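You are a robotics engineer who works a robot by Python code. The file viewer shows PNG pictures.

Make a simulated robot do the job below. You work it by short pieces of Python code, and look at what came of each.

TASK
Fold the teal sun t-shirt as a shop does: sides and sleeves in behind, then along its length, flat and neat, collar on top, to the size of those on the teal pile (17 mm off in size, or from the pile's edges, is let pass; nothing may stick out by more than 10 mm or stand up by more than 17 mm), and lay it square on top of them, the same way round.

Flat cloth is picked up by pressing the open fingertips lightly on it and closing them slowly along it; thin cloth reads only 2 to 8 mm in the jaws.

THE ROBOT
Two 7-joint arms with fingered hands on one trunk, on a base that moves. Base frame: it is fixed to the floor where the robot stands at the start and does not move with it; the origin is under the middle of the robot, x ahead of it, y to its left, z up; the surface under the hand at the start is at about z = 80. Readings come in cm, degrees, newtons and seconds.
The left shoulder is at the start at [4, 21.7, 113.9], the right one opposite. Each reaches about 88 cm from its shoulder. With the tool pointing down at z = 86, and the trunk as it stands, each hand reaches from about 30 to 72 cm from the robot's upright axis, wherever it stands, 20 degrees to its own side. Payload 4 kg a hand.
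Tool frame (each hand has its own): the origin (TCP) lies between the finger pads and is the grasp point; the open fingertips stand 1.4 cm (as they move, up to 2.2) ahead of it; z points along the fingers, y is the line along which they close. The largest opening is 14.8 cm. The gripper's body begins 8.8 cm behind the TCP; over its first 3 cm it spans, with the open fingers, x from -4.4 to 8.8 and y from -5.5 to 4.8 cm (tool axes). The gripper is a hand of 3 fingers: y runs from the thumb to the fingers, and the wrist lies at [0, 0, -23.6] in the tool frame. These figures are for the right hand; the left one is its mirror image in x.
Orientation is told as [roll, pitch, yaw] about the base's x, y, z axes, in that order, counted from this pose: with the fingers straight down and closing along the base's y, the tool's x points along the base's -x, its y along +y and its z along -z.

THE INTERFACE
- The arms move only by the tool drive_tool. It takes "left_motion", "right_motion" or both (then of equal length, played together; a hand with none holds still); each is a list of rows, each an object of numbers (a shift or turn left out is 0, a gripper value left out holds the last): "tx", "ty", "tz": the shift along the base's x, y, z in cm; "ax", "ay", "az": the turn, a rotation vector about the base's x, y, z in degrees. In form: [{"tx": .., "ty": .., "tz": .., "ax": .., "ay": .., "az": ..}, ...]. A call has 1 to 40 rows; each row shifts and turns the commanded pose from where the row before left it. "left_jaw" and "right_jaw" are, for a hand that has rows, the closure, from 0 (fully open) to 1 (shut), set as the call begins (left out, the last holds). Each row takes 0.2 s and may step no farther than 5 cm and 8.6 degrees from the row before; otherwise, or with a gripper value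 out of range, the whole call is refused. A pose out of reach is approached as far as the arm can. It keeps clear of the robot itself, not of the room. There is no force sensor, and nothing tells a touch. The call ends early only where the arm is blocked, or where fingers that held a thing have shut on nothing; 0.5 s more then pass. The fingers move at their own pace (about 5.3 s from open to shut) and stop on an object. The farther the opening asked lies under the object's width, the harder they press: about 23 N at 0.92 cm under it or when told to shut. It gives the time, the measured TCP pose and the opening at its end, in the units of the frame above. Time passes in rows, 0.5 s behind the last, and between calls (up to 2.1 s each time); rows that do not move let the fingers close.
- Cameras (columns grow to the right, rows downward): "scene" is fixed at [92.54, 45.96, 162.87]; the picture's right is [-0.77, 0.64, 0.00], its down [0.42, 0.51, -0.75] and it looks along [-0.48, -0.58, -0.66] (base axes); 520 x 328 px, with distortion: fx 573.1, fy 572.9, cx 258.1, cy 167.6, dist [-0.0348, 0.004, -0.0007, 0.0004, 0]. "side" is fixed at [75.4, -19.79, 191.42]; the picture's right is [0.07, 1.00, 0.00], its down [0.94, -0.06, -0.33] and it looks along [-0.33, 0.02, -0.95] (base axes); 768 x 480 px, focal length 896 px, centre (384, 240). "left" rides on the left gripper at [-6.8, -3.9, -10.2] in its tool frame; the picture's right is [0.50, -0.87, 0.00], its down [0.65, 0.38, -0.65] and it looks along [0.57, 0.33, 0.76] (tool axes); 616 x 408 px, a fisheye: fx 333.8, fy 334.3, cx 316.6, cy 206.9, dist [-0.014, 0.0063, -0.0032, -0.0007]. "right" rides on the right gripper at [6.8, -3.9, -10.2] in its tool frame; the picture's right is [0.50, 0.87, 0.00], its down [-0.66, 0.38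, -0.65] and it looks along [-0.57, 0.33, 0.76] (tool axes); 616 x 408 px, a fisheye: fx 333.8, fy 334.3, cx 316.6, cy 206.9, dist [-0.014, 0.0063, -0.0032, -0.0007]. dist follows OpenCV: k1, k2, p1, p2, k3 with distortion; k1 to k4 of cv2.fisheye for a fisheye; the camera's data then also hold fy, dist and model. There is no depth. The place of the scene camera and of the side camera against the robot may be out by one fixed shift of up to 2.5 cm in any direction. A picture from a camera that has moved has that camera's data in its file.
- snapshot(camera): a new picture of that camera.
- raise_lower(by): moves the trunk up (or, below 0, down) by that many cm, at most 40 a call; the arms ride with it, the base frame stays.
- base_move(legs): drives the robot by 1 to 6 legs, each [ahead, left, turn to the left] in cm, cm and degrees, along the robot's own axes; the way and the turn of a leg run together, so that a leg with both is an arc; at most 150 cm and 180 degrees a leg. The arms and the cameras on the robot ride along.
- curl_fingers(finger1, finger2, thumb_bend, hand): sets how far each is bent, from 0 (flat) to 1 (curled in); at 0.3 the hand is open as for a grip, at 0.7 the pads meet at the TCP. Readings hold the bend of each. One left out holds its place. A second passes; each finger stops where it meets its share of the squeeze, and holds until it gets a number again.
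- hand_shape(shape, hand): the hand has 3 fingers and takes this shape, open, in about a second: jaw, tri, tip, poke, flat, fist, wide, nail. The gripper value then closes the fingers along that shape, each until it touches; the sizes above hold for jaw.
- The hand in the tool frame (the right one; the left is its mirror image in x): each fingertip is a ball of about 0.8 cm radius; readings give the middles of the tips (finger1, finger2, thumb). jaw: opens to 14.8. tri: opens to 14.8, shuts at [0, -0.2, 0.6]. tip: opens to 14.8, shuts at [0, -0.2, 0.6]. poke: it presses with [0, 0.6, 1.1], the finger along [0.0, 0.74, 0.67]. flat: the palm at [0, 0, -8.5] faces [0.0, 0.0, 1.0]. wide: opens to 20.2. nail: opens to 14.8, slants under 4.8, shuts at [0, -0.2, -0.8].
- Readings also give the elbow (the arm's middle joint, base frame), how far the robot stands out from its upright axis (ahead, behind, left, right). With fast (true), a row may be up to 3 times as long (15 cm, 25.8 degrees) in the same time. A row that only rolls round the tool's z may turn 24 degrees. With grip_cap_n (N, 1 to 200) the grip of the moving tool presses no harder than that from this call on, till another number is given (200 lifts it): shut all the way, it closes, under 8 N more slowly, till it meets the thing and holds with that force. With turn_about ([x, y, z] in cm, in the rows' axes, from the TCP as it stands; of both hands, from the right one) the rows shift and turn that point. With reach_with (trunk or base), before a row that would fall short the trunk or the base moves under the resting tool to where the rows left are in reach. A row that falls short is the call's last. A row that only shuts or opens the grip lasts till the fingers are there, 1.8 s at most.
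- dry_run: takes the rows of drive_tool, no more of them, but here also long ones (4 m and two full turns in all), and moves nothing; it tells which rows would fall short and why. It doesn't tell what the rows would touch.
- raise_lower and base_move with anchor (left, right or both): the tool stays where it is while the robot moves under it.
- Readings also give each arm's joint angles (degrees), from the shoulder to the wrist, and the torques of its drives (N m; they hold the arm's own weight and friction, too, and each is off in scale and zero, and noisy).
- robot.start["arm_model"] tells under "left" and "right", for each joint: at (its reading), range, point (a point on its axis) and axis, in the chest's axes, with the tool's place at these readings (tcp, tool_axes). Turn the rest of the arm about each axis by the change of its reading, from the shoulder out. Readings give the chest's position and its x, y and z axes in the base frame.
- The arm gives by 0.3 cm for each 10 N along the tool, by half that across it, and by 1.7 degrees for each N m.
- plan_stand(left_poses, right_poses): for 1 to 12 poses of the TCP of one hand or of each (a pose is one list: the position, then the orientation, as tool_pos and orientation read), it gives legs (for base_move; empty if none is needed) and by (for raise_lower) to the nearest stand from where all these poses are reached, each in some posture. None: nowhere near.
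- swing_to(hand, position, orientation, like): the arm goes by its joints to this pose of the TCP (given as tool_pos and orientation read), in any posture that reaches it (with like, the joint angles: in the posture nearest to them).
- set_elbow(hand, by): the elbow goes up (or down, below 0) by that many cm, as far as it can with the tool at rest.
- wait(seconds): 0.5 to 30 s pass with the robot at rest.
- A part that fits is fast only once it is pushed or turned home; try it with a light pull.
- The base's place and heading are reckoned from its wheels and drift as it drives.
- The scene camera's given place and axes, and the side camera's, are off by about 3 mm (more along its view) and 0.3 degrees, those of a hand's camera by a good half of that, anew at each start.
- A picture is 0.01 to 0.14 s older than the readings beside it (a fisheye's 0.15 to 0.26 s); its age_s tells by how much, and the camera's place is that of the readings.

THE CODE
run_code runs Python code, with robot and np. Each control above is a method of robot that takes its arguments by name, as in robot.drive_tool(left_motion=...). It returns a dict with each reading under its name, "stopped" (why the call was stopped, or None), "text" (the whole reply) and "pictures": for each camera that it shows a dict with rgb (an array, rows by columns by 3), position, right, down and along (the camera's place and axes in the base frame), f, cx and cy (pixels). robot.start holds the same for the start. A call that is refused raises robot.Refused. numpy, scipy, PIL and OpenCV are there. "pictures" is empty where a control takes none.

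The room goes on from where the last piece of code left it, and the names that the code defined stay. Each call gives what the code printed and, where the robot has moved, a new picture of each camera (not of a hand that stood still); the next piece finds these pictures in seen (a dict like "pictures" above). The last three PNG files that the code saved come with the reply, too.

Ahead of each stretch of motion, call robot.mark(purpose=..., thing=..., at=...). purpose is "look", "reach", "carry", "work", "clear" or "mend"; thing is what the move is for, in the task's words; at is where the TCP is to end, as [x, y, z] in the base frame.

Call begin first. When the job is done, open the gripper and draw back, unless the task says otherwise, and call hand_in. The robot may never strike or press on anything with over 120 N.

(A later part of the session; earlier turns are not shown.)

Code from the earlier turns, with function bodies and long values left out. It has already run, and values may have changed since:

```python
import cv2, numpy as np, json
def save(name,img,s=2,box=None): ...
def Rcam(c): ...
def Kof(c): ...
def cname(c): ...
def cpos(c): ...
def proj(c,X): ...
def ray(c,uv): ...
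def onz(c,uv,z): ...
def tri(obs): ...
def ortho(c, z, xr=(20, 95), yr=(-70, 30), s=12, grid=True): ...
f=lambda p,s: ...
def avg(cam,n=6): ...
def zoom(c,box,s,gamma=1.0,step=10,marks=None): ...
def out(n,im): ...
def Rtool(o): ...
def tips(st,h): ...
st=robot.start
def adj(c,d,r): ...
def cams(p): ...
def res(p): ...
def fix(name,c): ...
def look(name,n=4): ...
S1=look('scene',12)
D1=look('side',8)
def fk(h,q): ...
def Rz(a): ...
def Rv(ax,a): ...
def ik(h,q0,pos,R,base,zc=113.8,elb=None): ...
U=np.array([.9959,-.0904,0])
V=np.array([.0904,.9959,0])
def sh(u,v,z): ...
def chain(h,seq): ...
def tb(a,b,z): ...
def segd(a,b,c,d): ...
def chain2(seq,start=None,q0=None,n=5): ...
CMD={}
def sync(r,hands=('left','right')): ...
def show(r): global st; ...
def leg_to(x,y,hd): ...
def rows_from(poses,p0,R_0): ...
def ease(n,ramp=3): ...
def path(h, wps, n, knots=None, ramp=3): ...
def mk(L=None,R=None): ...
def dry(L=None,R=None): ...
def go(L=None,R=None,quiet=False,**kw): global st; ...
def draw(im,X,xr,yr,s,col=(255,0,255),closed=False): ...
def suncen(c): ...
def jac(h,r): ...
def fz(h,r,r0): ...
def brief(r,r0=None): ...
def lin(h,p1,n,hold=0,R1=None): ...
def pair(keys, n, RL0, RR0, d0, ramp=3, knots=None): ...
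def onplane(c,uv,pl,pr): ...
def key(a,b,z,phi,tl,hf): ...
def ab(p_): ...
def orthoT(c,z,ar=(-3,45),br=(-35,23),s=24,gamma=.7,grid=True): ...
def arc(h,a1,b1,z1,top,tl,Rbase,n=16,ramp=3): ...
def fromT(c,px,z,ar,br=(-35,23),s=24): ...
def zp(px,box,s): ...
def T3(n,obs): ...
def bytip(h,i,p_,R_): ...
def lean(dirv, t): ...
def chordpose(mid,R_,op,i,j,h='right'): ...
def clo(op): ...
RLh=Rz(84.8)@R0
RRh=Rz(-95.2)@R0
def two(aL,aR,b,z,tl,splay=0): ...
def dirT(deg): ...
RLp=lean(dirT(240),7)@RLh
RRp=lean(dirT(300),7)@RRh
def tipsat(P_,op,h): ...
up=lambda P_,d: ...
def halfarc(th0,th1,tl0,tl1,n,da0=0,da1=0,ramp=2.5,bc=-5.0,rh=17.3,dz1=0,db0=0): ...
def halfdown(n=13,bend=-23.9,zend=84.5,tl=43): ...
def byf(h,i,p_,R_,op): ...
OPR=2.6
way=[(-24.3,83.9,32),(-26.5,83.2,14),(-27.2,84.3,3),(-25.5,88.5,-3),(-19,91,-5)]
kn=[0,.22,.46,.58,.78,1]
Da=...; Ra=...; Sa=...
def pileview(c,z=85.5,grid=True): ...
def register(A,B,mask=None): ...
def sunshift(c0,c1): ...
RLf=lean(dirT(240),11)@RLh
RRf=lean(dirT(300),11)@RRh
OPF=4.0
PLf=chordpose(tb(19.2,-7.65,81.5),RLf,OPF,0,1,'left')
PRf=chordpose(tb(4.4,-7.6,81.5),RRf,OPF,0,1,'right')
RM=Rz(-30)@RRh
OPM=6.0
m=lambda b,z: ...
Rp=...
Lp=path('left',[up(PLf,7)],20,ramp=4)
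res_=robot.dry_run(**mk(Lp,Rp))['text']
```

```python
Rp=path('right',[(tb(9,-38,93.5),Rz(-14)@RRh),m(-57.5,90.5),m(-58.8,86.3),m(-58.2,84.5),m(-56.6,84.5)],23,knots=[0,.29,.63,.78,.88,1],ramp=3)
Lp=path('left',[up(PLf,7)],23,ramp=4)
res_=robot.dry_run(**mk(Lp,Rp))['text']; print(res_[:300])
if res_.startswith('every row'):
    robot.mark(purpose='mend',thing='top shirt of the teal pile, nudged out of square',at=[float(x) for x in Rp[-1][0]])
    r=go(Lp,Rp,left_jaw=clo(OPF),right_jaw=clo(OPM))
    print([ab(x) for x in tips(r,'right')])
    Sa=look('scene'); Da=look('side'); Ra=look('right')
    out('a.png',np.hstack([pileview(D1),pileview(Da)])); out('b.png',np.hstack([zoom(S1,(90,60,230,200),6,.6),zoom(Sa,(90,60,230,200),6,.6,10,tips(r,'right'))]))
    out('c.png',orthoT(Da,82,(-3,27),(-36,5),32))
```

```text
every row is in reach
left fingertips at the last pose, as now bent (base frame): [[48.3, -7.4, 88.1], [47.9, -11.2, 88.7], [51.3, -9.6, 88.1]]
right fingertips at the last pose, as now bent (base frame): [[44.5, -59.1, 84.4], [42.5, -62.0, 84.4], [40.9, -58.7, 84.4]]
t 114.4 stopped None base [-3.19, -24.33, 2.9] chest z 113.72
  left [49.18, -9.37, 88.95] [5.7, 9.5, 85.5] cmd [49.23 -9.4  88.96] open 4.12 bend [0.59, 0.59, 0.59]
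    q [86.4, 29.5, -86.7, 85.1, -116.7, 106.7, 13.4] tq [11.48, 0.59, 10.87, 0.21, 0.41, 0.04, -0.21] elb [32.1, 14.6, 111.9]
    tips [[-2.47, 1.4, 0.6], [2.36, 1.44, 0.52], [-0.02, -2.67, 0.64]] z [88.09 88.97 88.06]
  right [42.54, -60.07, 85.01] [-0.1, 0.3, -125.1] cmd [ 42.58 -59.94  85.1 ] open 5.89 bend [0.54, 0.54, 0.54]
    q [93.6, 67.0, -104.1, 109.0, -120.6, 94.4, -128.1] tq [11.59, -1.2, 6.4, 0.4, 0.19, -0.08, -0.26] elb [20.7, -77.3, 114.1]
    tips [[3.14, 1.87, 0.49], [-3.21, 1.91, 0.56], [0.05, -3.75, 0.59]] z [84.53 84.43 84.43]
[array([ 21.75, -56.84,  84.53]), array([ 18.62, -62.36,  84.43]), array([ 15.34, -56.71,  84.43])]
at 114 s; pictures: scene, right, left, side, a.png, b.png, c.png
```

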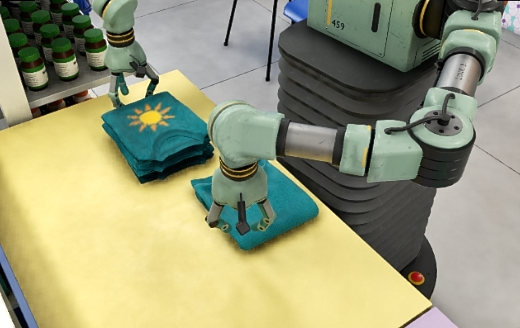

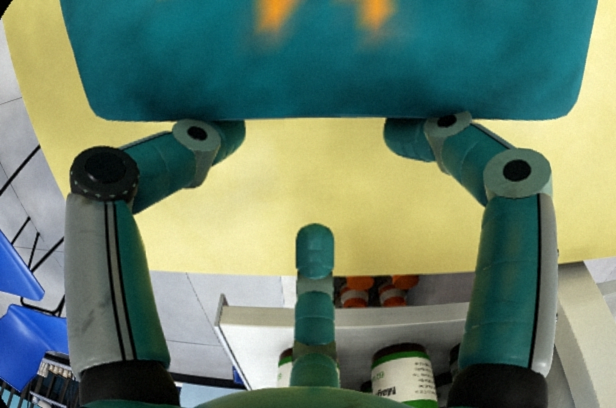

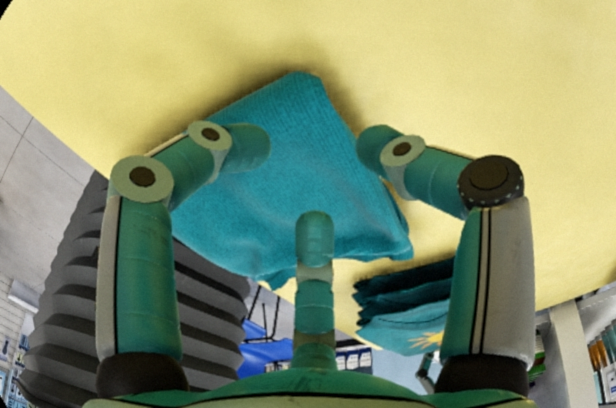

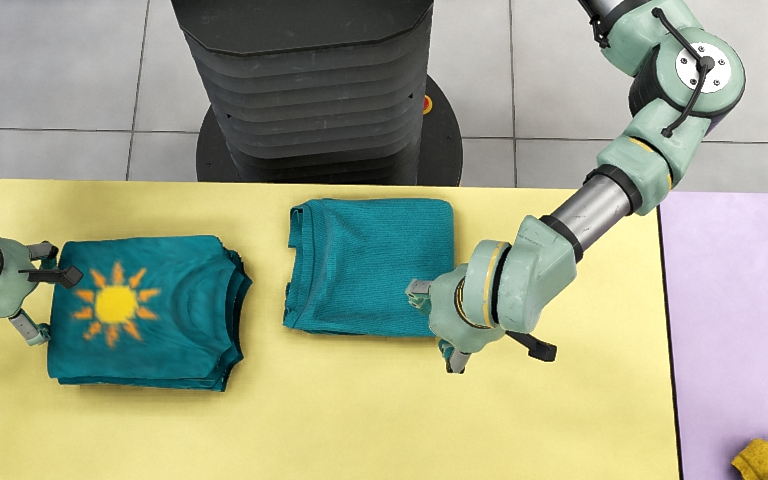

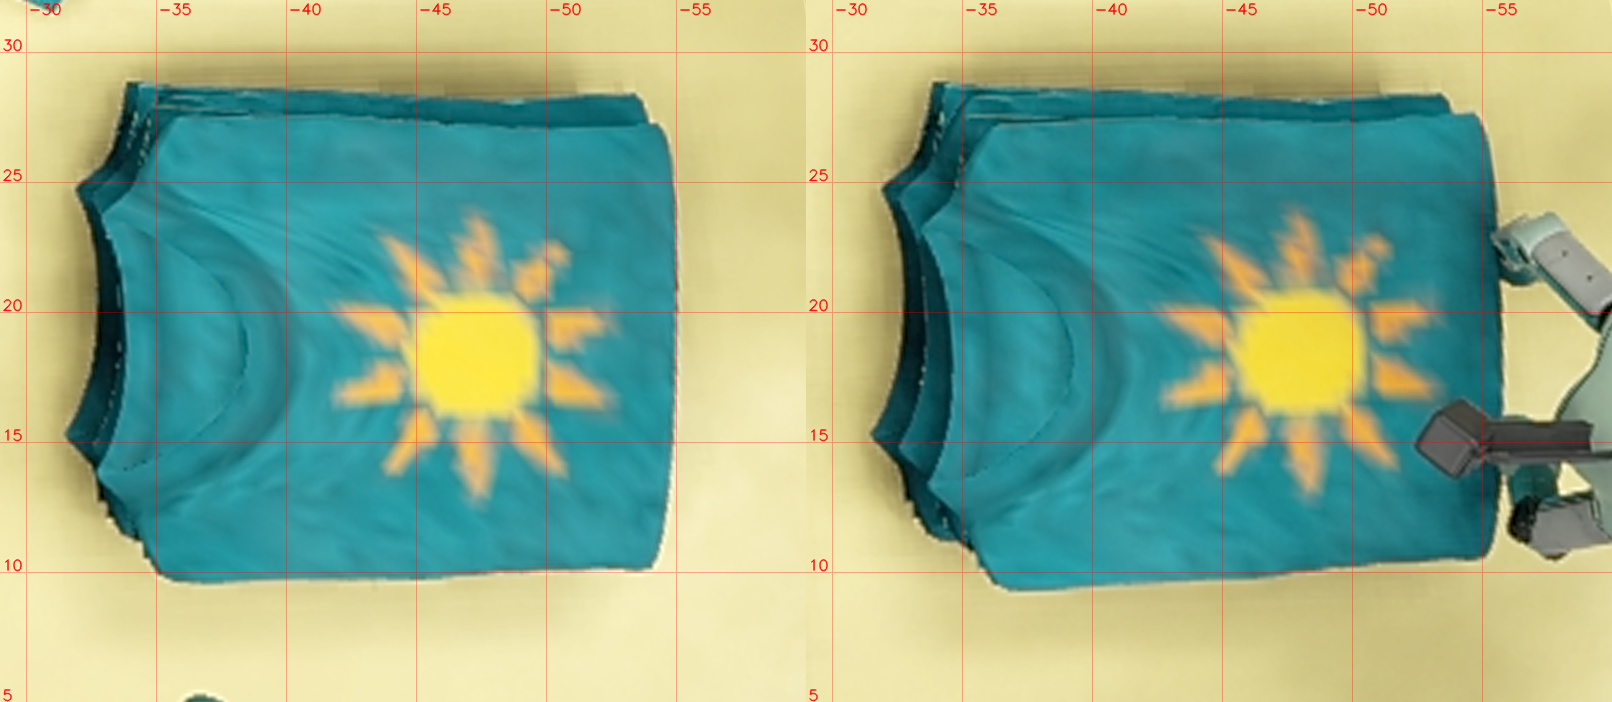

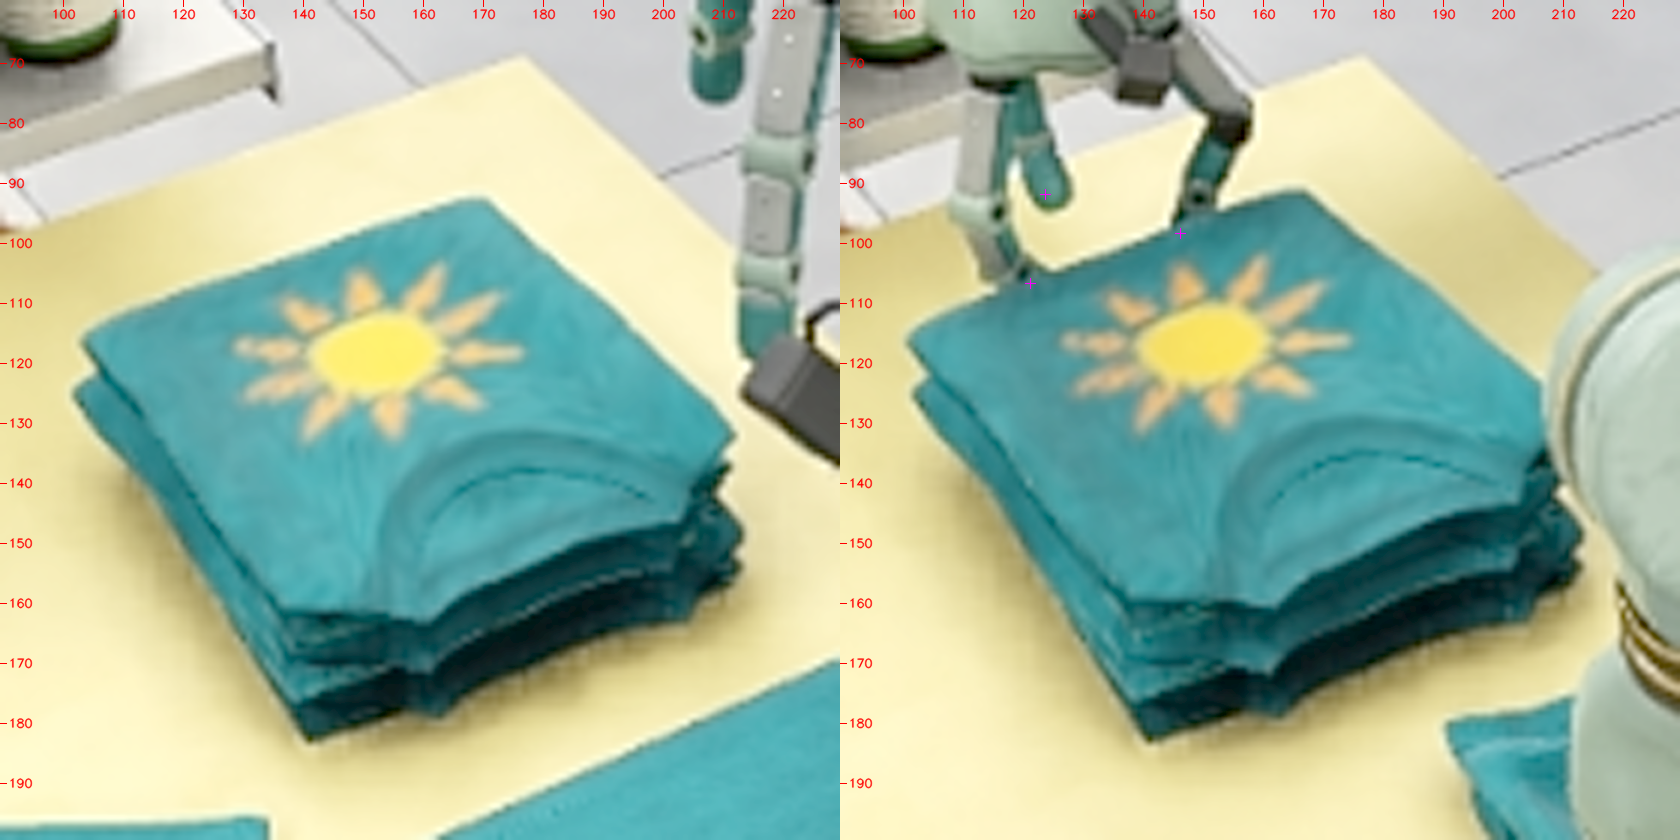

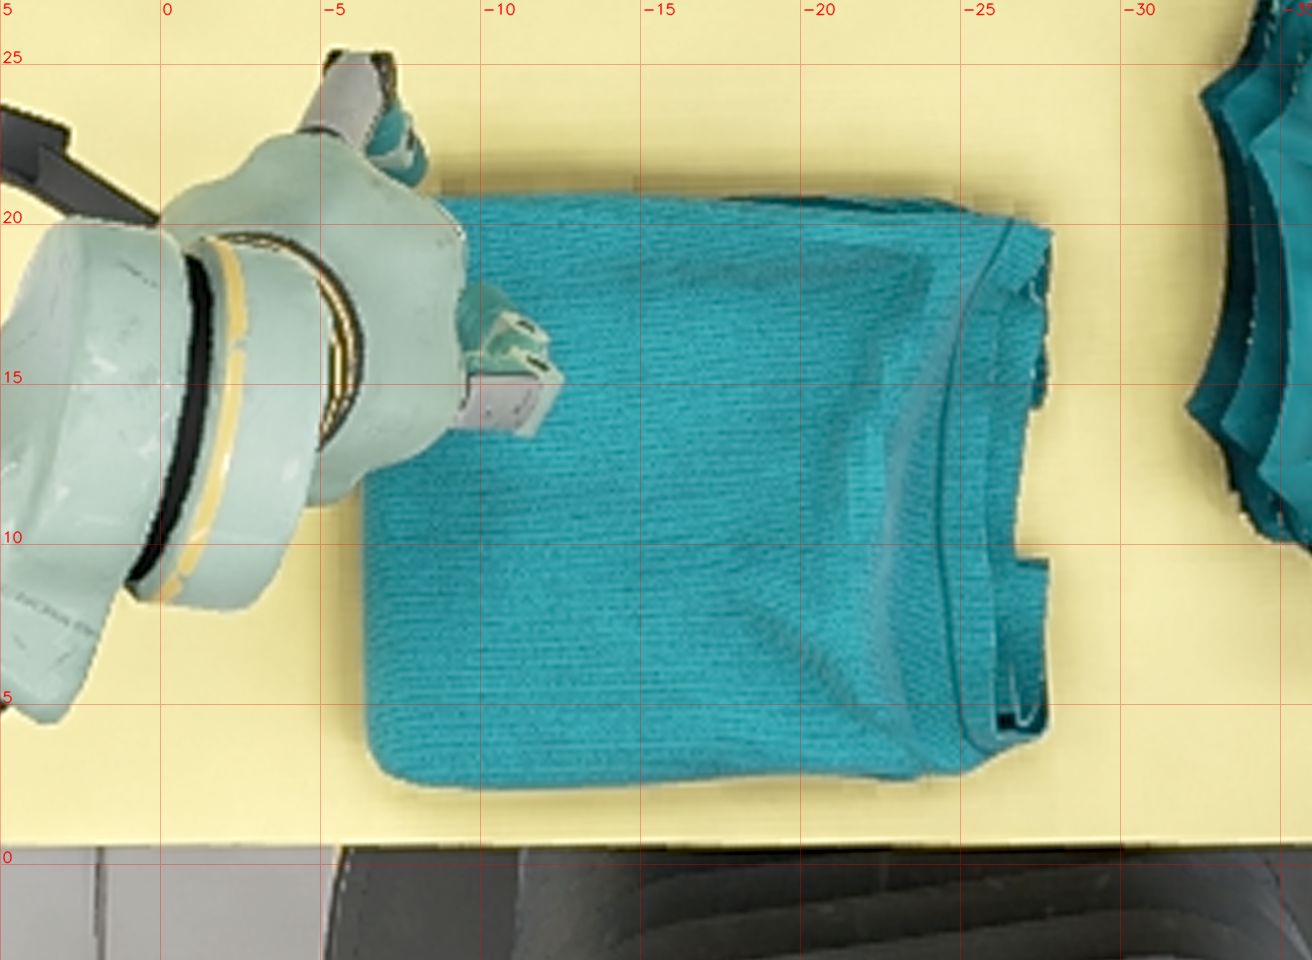

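```python
RM2=Rz(-4.5)@RM
m2=lambda b,z:chordpose(tb(18.4,b,z),RM2,OPM,0,2,'right')
robot.mark(purpose='mend',thing='top shirt of the teal pile, nudged out of square',at=[float(x) for x in m2(-55.55,84.55)[0]])
r=go(None,path('right',[m2(-55.55,84.55)],4,ramp=1.5),quiet=True)
Rp=path('right',[m2(-57.0,86.0),m2(-55.5,91),(tb(9,-30,94),lean(dirT(300),5)@Rz(-14)@RRh),up(PRf,7)],24,knots=[0,.12,.26,.62,1],ramp=2)
res_=robot.dry_run(**mk(None,Rp))['text']; print(res_[:300])
if res_.startswith('every row'):
    robot.mark(purpose='reach',thing='folded end of the teal sun t-shirt',at=[float(x) for x in Rp[-1][0]])
    r=go(None,Rp,right_jaw=clo(OPF))
    Sa=look('scene'); Da=look('side'); Ra=look('right'); La=look('left')
    print(sunshift(D1,Da)); DP=Da
    out('a.png',np.hstack([pileview(D1),pileview(Da)]))
    out('c.png',np.hstack([orthoT(La,81.6,(-1,25),(-20,0),36),orthoT(Ra,81.6,(-1,25),(-20,0),36)]))
```

```text
every row is in reach
right fingertips at the last pose, as now bent (base frame): [[33.8, -4.8, 88.0], [33.2, -11.1, 89.0], [27.9, -7.5, 88.0]]
t 122.2 stopped None base [-3.19, -24.33, 2.9] chest z 113.91
  left [49.17, -9.15, 88.89] [5.8, 9.6, 85.5] cmd [49.23 -9.4  88.96] open 4.12 bend [0.59, 0.59, 0.59]
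    q [85.5, 29.5, -85.5, 85.3, -118.0, 107.6, 13.3] tq [11.23, 0.29, 11.01, 0.5, 0.4, 0.08, -0.19] elb [32.0, 14.6, 111.6]
    tips [[-2.47, 1.4, 0.6], [2.36, 1.44, 0.52], [-0.02, -2.67, 0.64]] z [88.03 88.92 87.99]
  right [31.58, -7.73, 88.9] [5.7, -9.3, -95.6] cmd [31.61 -7.75 88.96] open 3.86 bend [0.59, 0.59, 0.6]
    q [96.8, -16.7, -99.6, 90.6, -119.9, 108.5, -100.3] tq [13.66, 1.79, 6.13, 0.02, 0.19, 0.03, -0.28] elb [35.2, -30.7, 117.5]
    tips [[2.42, 1.35, 0.58], [-2.39, 1.36, 0.62], [0.05, -2.76, 0.62]] z [88.07 88.81 88.01]
da 0.32 db 0.45 turn 0.55 cc 0.999
at 122 s; pictures: scene, right, side, a.png, c.png
```

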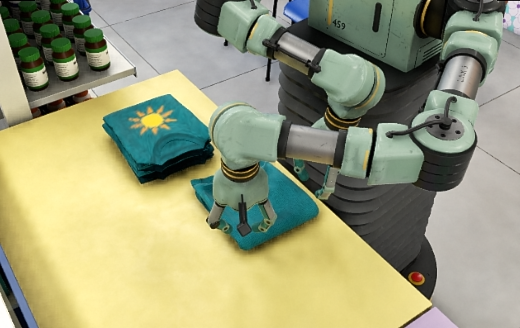

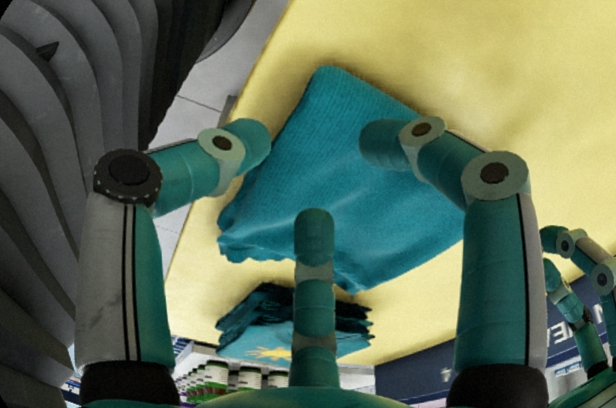

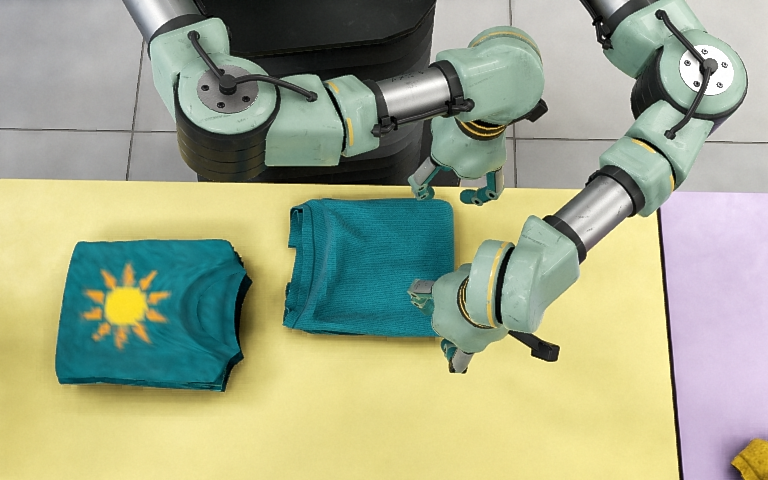

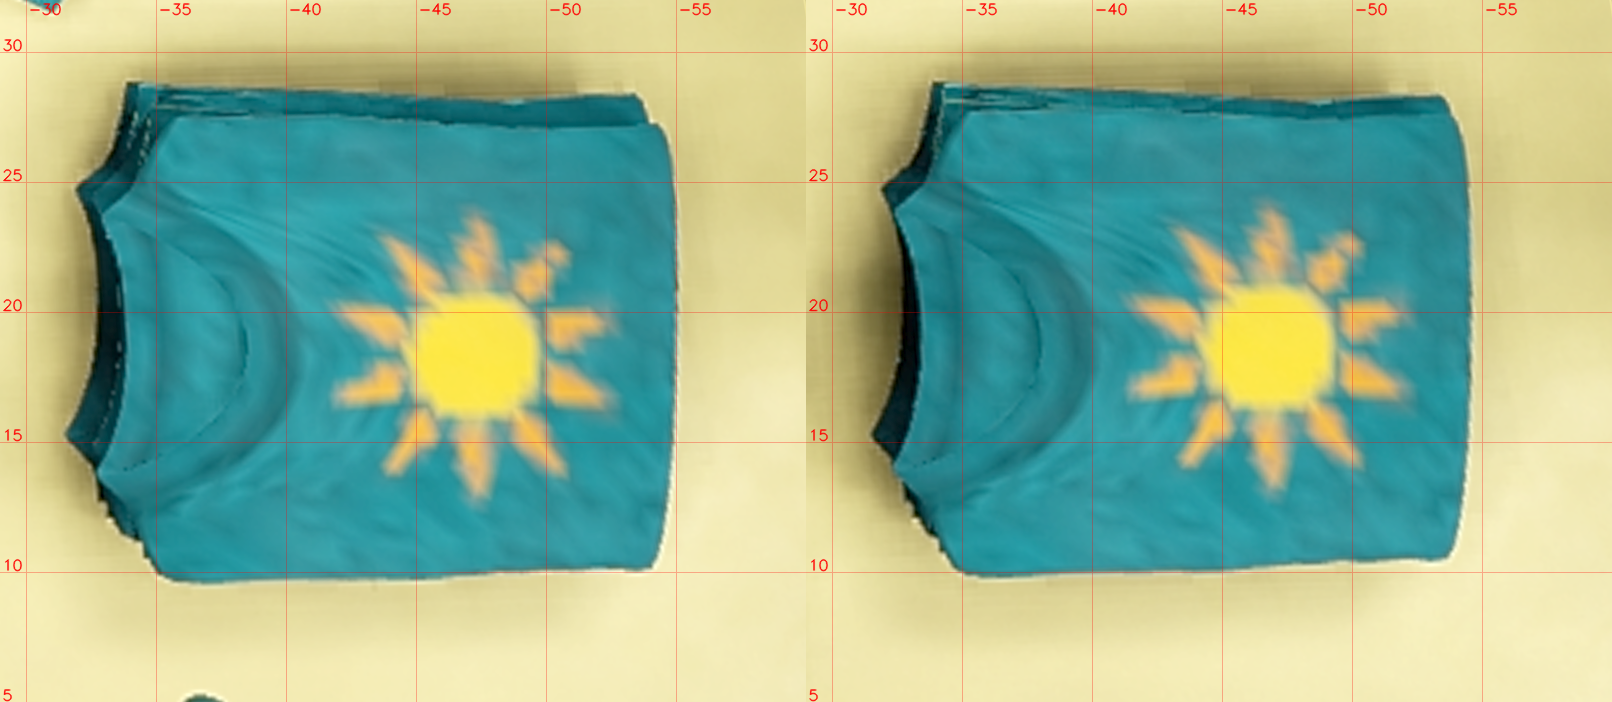

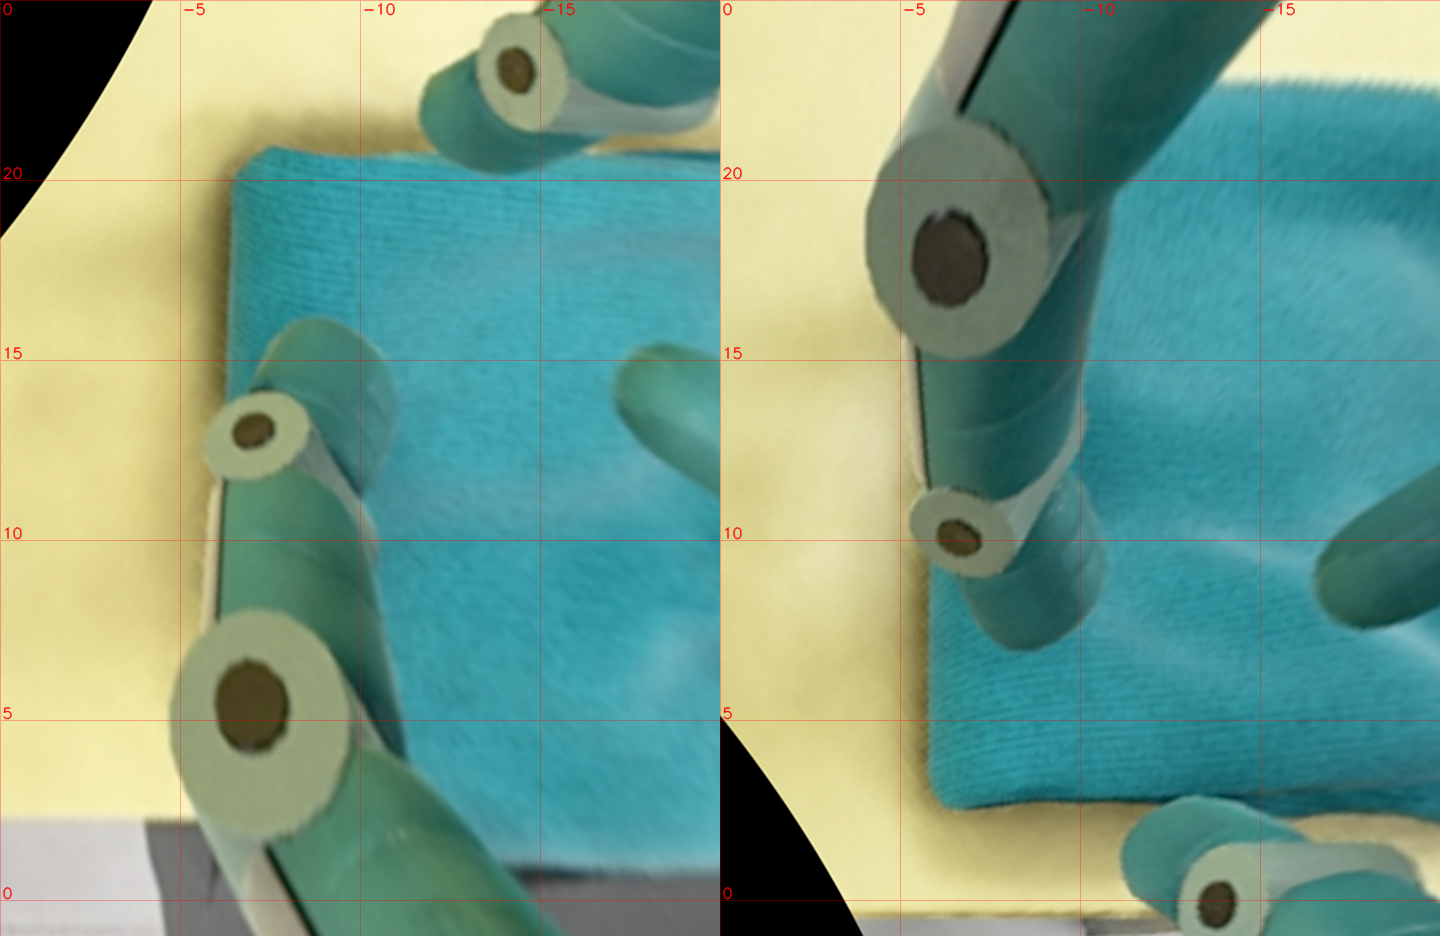

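```python
r0=st
PLf=chordpose(tb(19.1,-7.8,81.45),RLf,OPF,0,1,'left'); PRf=chordpose(tb(4.45,-7.3,81.45),RRf,OPF,0,1,'right')
robot.mark(purpose='reach',thing='folded end of the teal sun t-shirt',at=[float(x) for x in PRf[0]])
r=go(path('left',[PLf],9,ramp=3),path('right',[PRf],9,ramp=3),quiet=True); brief(r,r0)
print([ab(x) for x in tips(r,'left')],[ab(x) for x in tips(r,'right')])
La=look('left',2); Ra=look('right',2)
out('a.png',np.hstack([zoom(La,(150,40,490,300),2.6,.55,0),zoom(Ra,(150,40,490,300),2.6,.55,0)]))
```

```text
left [49.01, -9.43, 81.9] cmd z 81.91 [5.8, 9.6, 85.5] open 4.0 tipz [0.6  0.52 0.64] F [1.23 1.4  0.6 ]
  right [31.67, -7.43, 81.93] cmd z 81.91 [5.7, -9.4, -95.6] open 3.91 tipz [0.58 0.62 0.62] F [ 1.69 -1.12  0.67]
[array([18.95, -5.27, 81.04]), array([ 18.98, -10.02,  81.93]), array([23.02, -7.71, 81.  ])] [array([ 4.4 , -4.88, 81.1 ]), array([ 4.38, -9.64, 81.84]), array([ 0.3 , -7.27, 81.04])]
at 125 s; pictures: scene, right, left, side, a.png
```

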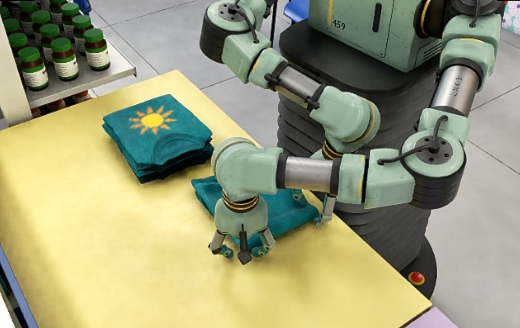

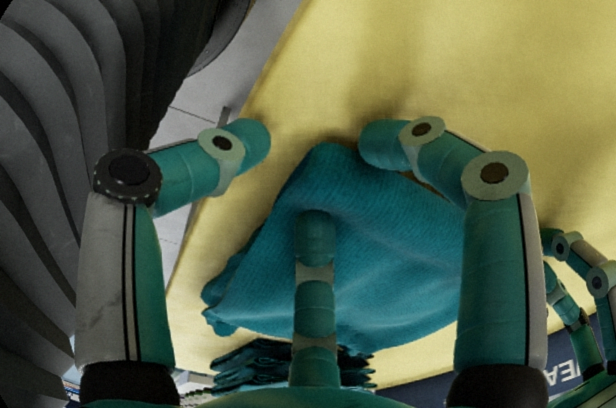

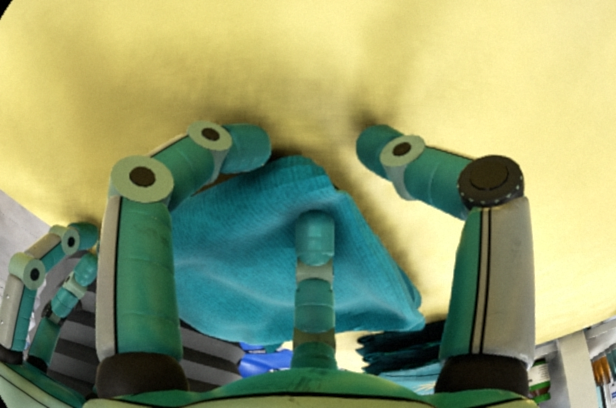

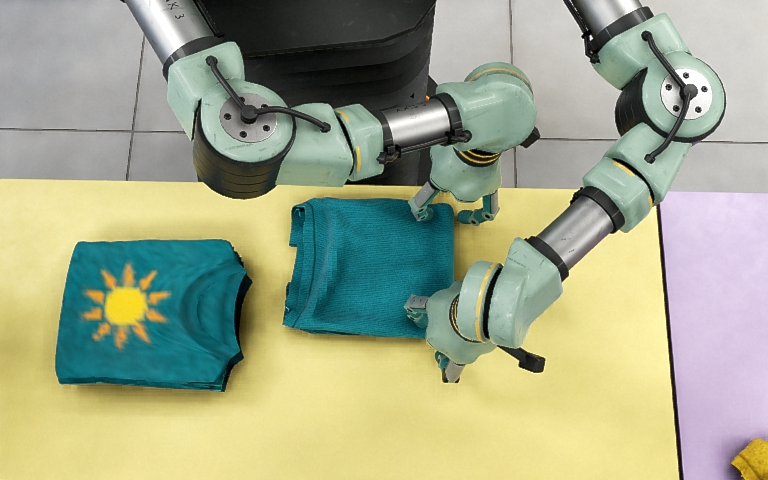

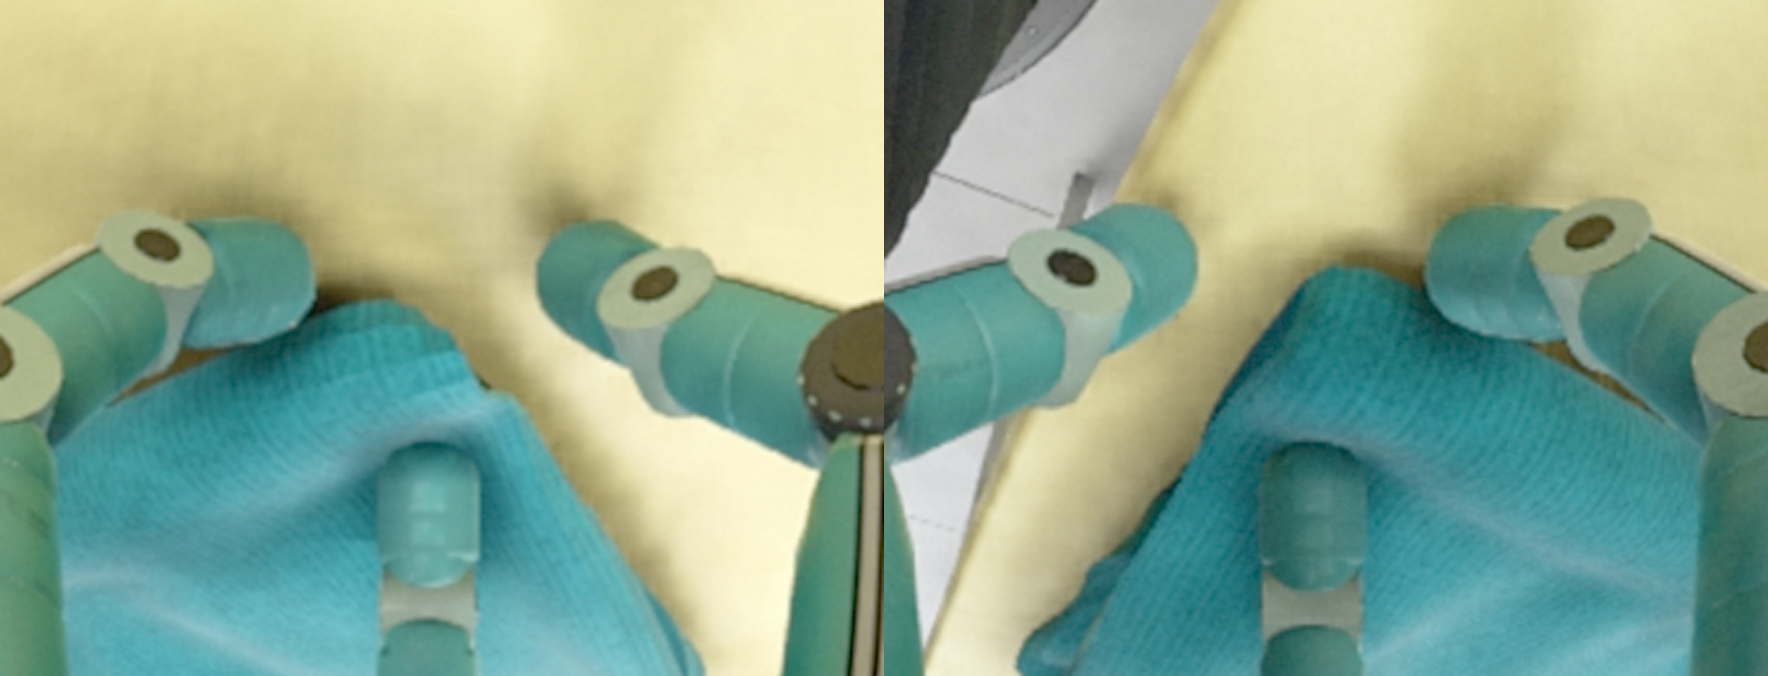

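```python
robot.mark(purpose='work',thing='pinch the folded end of the teal sun t-shirt',at=[float(x) for x in PRf[0]])
r=go(lin('left',PLf[0]-.5*V-.7*U+[0,0,-.08],6,3),lin('right',PRf[0]-.5*V+.7*U+[0,0,-.08],6,3),left_jaw=1,right_jaw=1,quiet=True); show(r); brief(r,r0)
La=look('left',2); Ra=look('right',2)
l0,rr0=CMD['left'][0],CMD['right'][0]; print(ab(l0),ab(rr0))
Lp=path('left',[(l0+[0,0,9]-2.0*V,lean(V,4)@RLf)],8); Rp=path('right',[(rr0+[0,0,9]-2.0*V,lean(V,4)@RRf)],8)
robot.mark(purpose='carry',thing='folded teal sun t-shirt, onto the teal pile',at=[float(x) for x in Rp[-1][0]])
r=go(Lp,Rp)
Lb=look('left',2); Rb=look('right',2); Sa=look('scene')
out('a.png',np.vstack([np.hstack([zoom(La,(150,40,490,300),2.4,.55,0),zoom(Ra,(150,40,490,300),2.4,.55,0)]),np.hstack([zoom(Lb,(150,40,490,300),2.4,.55,0),zoom(Rb,(150,40,490,300),2.4,.55,0)])]))
out('b.png',zoom(Sa,(175,120,365,280),7,.65,20))
```

```text
t 127.5 stopped None base [-3.19, -24.33, 2.9] chest z 113.86
  left [48.37, -9.87, 81.98] [5.8, 9.7, 85.5] cmd [48.38 -9.97 81.83] open 0.01 bend [0.67, 0.68, 0.7]
    q [78.2, 28.8, -86.3, 85.3, -120.8, 100.9, 16.3] tq [10.25, 1.38, 9.44, 0.8, 0.09, 0.0, -0.14] elb [31.7, 14.2, 107.3]
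    tips [[-1.11, 0.7, 0.77], [1.1, 0.6, 0.48], [-0.06, -0.43, 0.56]] z [81.11 81.75 81.38]
  right [32.26, -7.95, 81.93] [5.7, -9.4, -95.6] cmd [32.34 -8.01 81.83] open 0.01 bend [0.67, 0.69, 0.7]
    q [88.9, -17.0, -105.2, 87.8, -124.9, 103.9, -99.1] tq [13.65, 0.52, 5.3, 0.65, 0.13, 0.09, -0.23] elb [35.3, -30.6, 112.5]
    tips [[0.86, 0.83, 0.73], [-1.08, 0.64, 0.42], [0.03, -0.34, 0.62]] z [81.15 81.76 81.28]
  left [48.37, -9.87, 81.98] cmd z 81.83 [5.8, 9.7, 85.5] open 0.01 tipz [0.77 0.48 0.56] F [ 1.04 -2.03  1.88]
  right [32.26, -7.95, 81.93] cmd z 81.83 [5.7, -9.4, -95.6] open 0.01 tipz [0.73 0.42 0.62] F [ 1.27 -0.22  0.73]
[19.85 -8.21 81.83] [ 3.7  -7.71 81.83]
t 129.7 stopped None base [-3.19, -24.33, 2.9] chest z 113.64
  left [48.2, -11.84, 90.81] [5.6, 5.7, 85.5] cmd [ 48.2  -11.96  90.83] open 0.03 bend [0.67, 0.68, 0.7]
    q [89.3, 25.6, -87.4, 87.6, -119.0, 110.7, 18.5] tq [11.88, -0.87, 11.01, -0.55, 0.41, 0.11, -0.2] elb [33.2, 12.3, 113.5]
    tips [[-1.01, 0.68, 0.71], [1.1, 0.6, 0.48], [-0.01, -0.35, 0.61]] z [90.07 90.5  90.17]
  right [32.19, -9.96, 90.83] [5.6, -5.8, -95.4] cmd [ 32.16 -10.01  90.83] open 0.0 bend [0.68, 0.69, 0.7]
    q [98.0, -10.5, -96.3, 98.2, -120.6, 107.9, -98.3] tq [14.76, 2.08, 6.46, 0.11, 0.2, 0.13, -0.2] elb [36.5, -34.4, 118.3]
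    tips [[0.75, 0.84, 0.68], [-0.99, 0.55, 0.39], [0.03, -0.34, 0.62]] z [90.16 90.6  90.18]
at 130 s; pictures: scene, right, left, side, a.png, b.png
```

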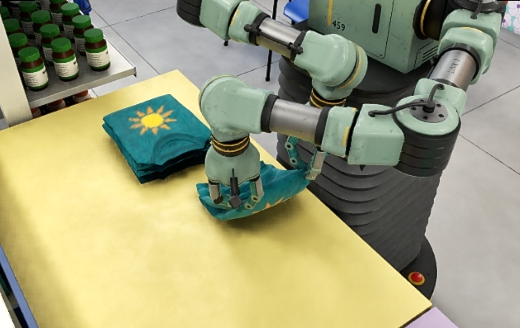

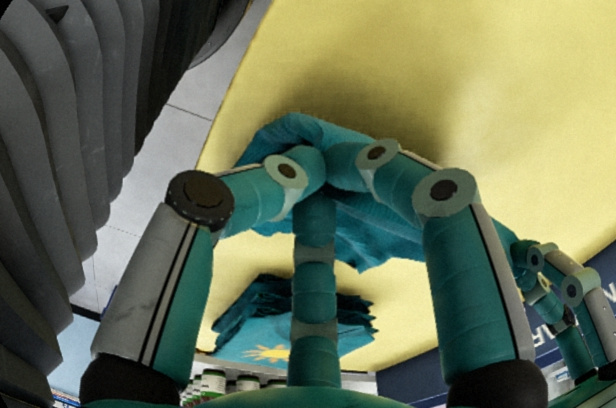

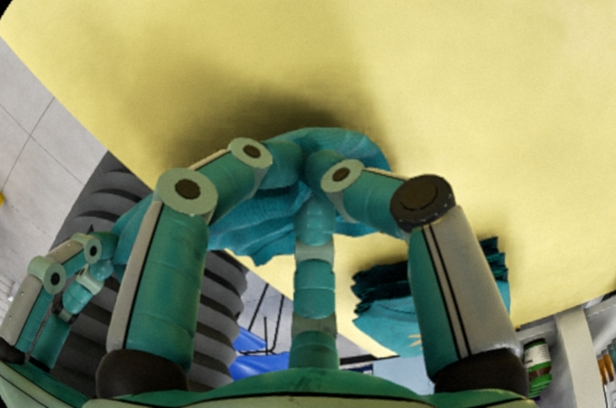

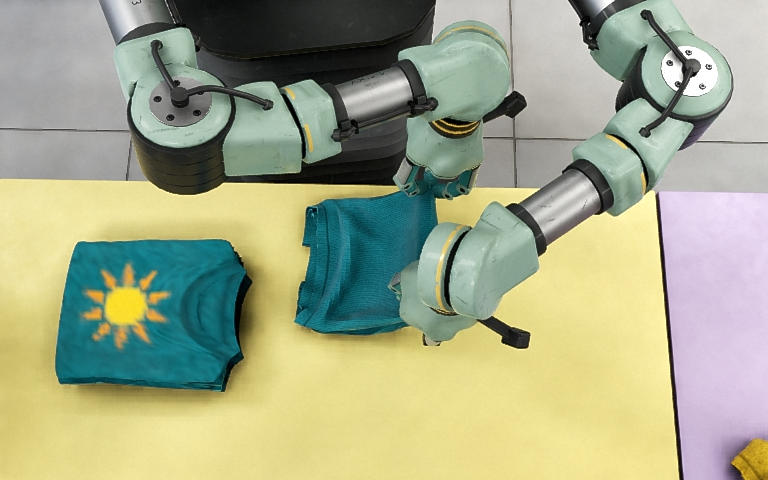

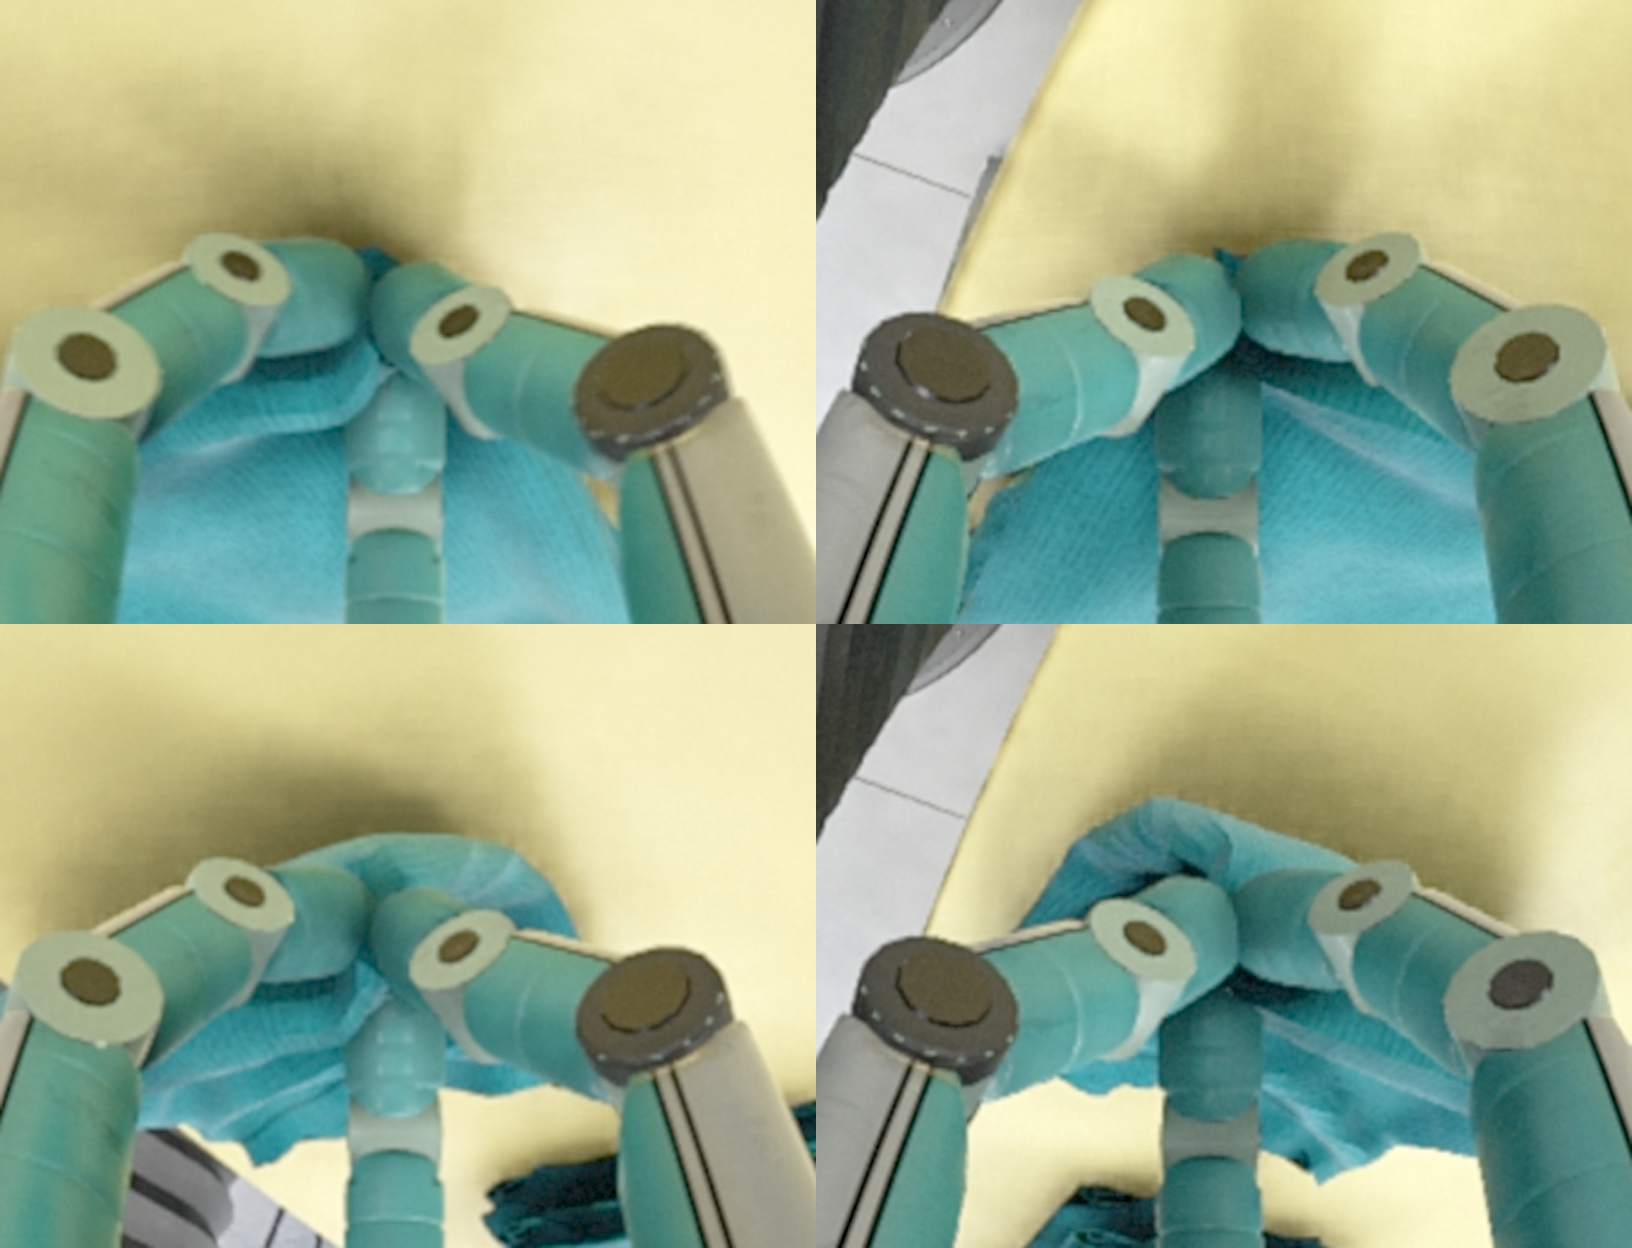

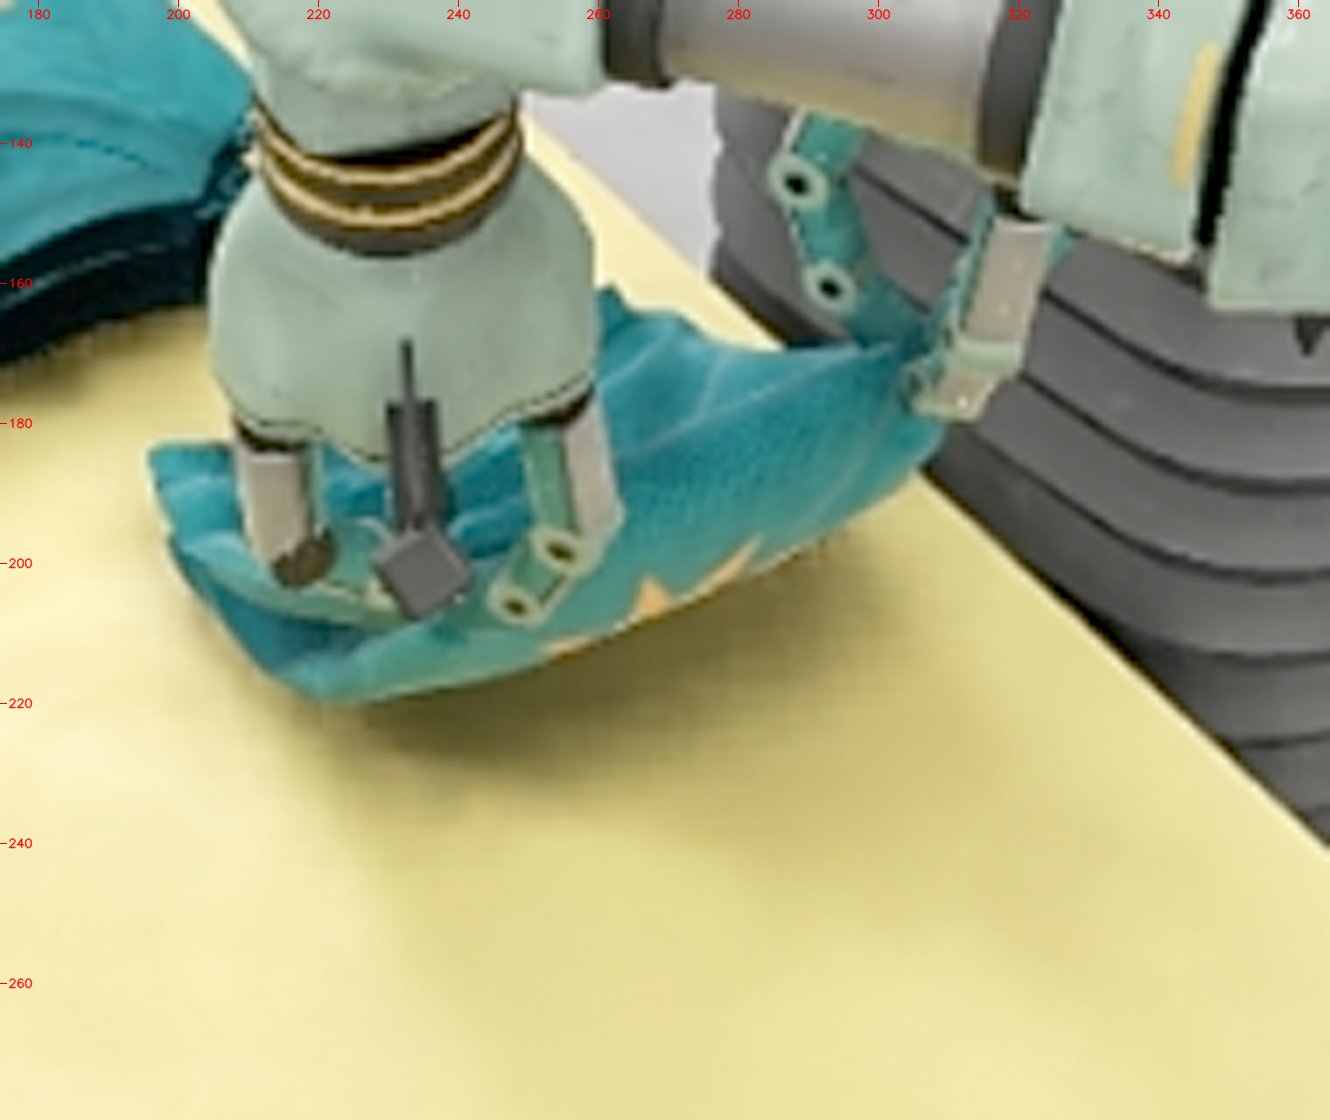

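```python
HA=(ab(CMD['left'][0])[0]-ab(CMD['right'][0])[0])/2; DB=(ab(CMD['left'][0])[1]-ab(CMD['right'][0])[1])/2; print(HA,DB)
def grip(ac,b,z,tl,db=None,ha=None):
    db=DB if db is None else db; ha=HA if ha is None else ha
    Q=lean(V,tl+9.5); return (tb(ac+ha,b+db,z),Q@RLf),(tb(ac-ha,b-db,z),Q@RRf)
B1=(-3.19,-24.33,2.9,113.8);B2=(-5.2,-39.5,-23,113.8)
chain2([('lift',*grip(13,-28.5,109,6),B1),('anch',*grip(13,-28.5,109,6),B2),('start',*grip(18.9,-30.5,108,10),B2),('mid',*grip(18.9,-42,100,14),B2),('end',*grip(18.9,-53,88.5,18),B2)],n=4)
print(ab([B2[0],B2[1],0]))
```

```text
8.07573109997826 -0.2503189986546728
lift  left   [ 117.  -14. -107.   46.  -99.  126.    5.] err 0.0/0.0 elb [ 31. -12. 129.] reach 61.6 gap 13/13
lift  right  [ 118.   28.  -84.  124.  -99.  105. -106.] err 0.0/0.0 elb [ 32. -59. 130.] reach 36.3 gap 13/13
anch  left   [ 127.   45. -112.   95. -106.  125.   21.] err 0.0/0.0 elb [ 37.  -8. 130.] reach 48.2 gap 17/15
anch  right  [ 120.  -20.  -83.   82.  -97.  100. -124.] err 0.0/0.0 elb [ 22. -58. 131.] reach 52.9 gap 17/15
start left   [ 122.   35. -115.   79. -110.  127.   11.] err 0.0/0.0 elb [ 39. -14. 130.] reach 53.9 gap 15/15
start right  [ 117.  -17.  -88.   76.  -95.   95. -131.] err 0.0/0.0 elb [ 23. -60. 130.] reach 54.6 gap 15/15
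mid   left   [ 110.   19. -112.   70. -109.  121.   23.] err 0.0/0.0 elb [ 42. -26. 125.] reach 56.2 gap 17/16
mid   right  [ 108.    3.  -95.  100.  -98.   81. -124.] err 0.0/0.0 elb [ 23. -74. 125.] reach 46.4 gap 17/16
end   left   [  96.   -4. -119.   42. -107.  116.   21.] err 0.0/0.0 elb [ 38. -40. 116.] reach 62.2 gap 16/16
end   right  [  99.   20. -108.  110. -102.   63. -126.] err 0.0/0.0 elb [ 19. -83. 119.] reach 42.6 gap 16/16
[-30.84 -42.46   0.  ]
at 130 s; pictures: none, as the robot has not moved
```

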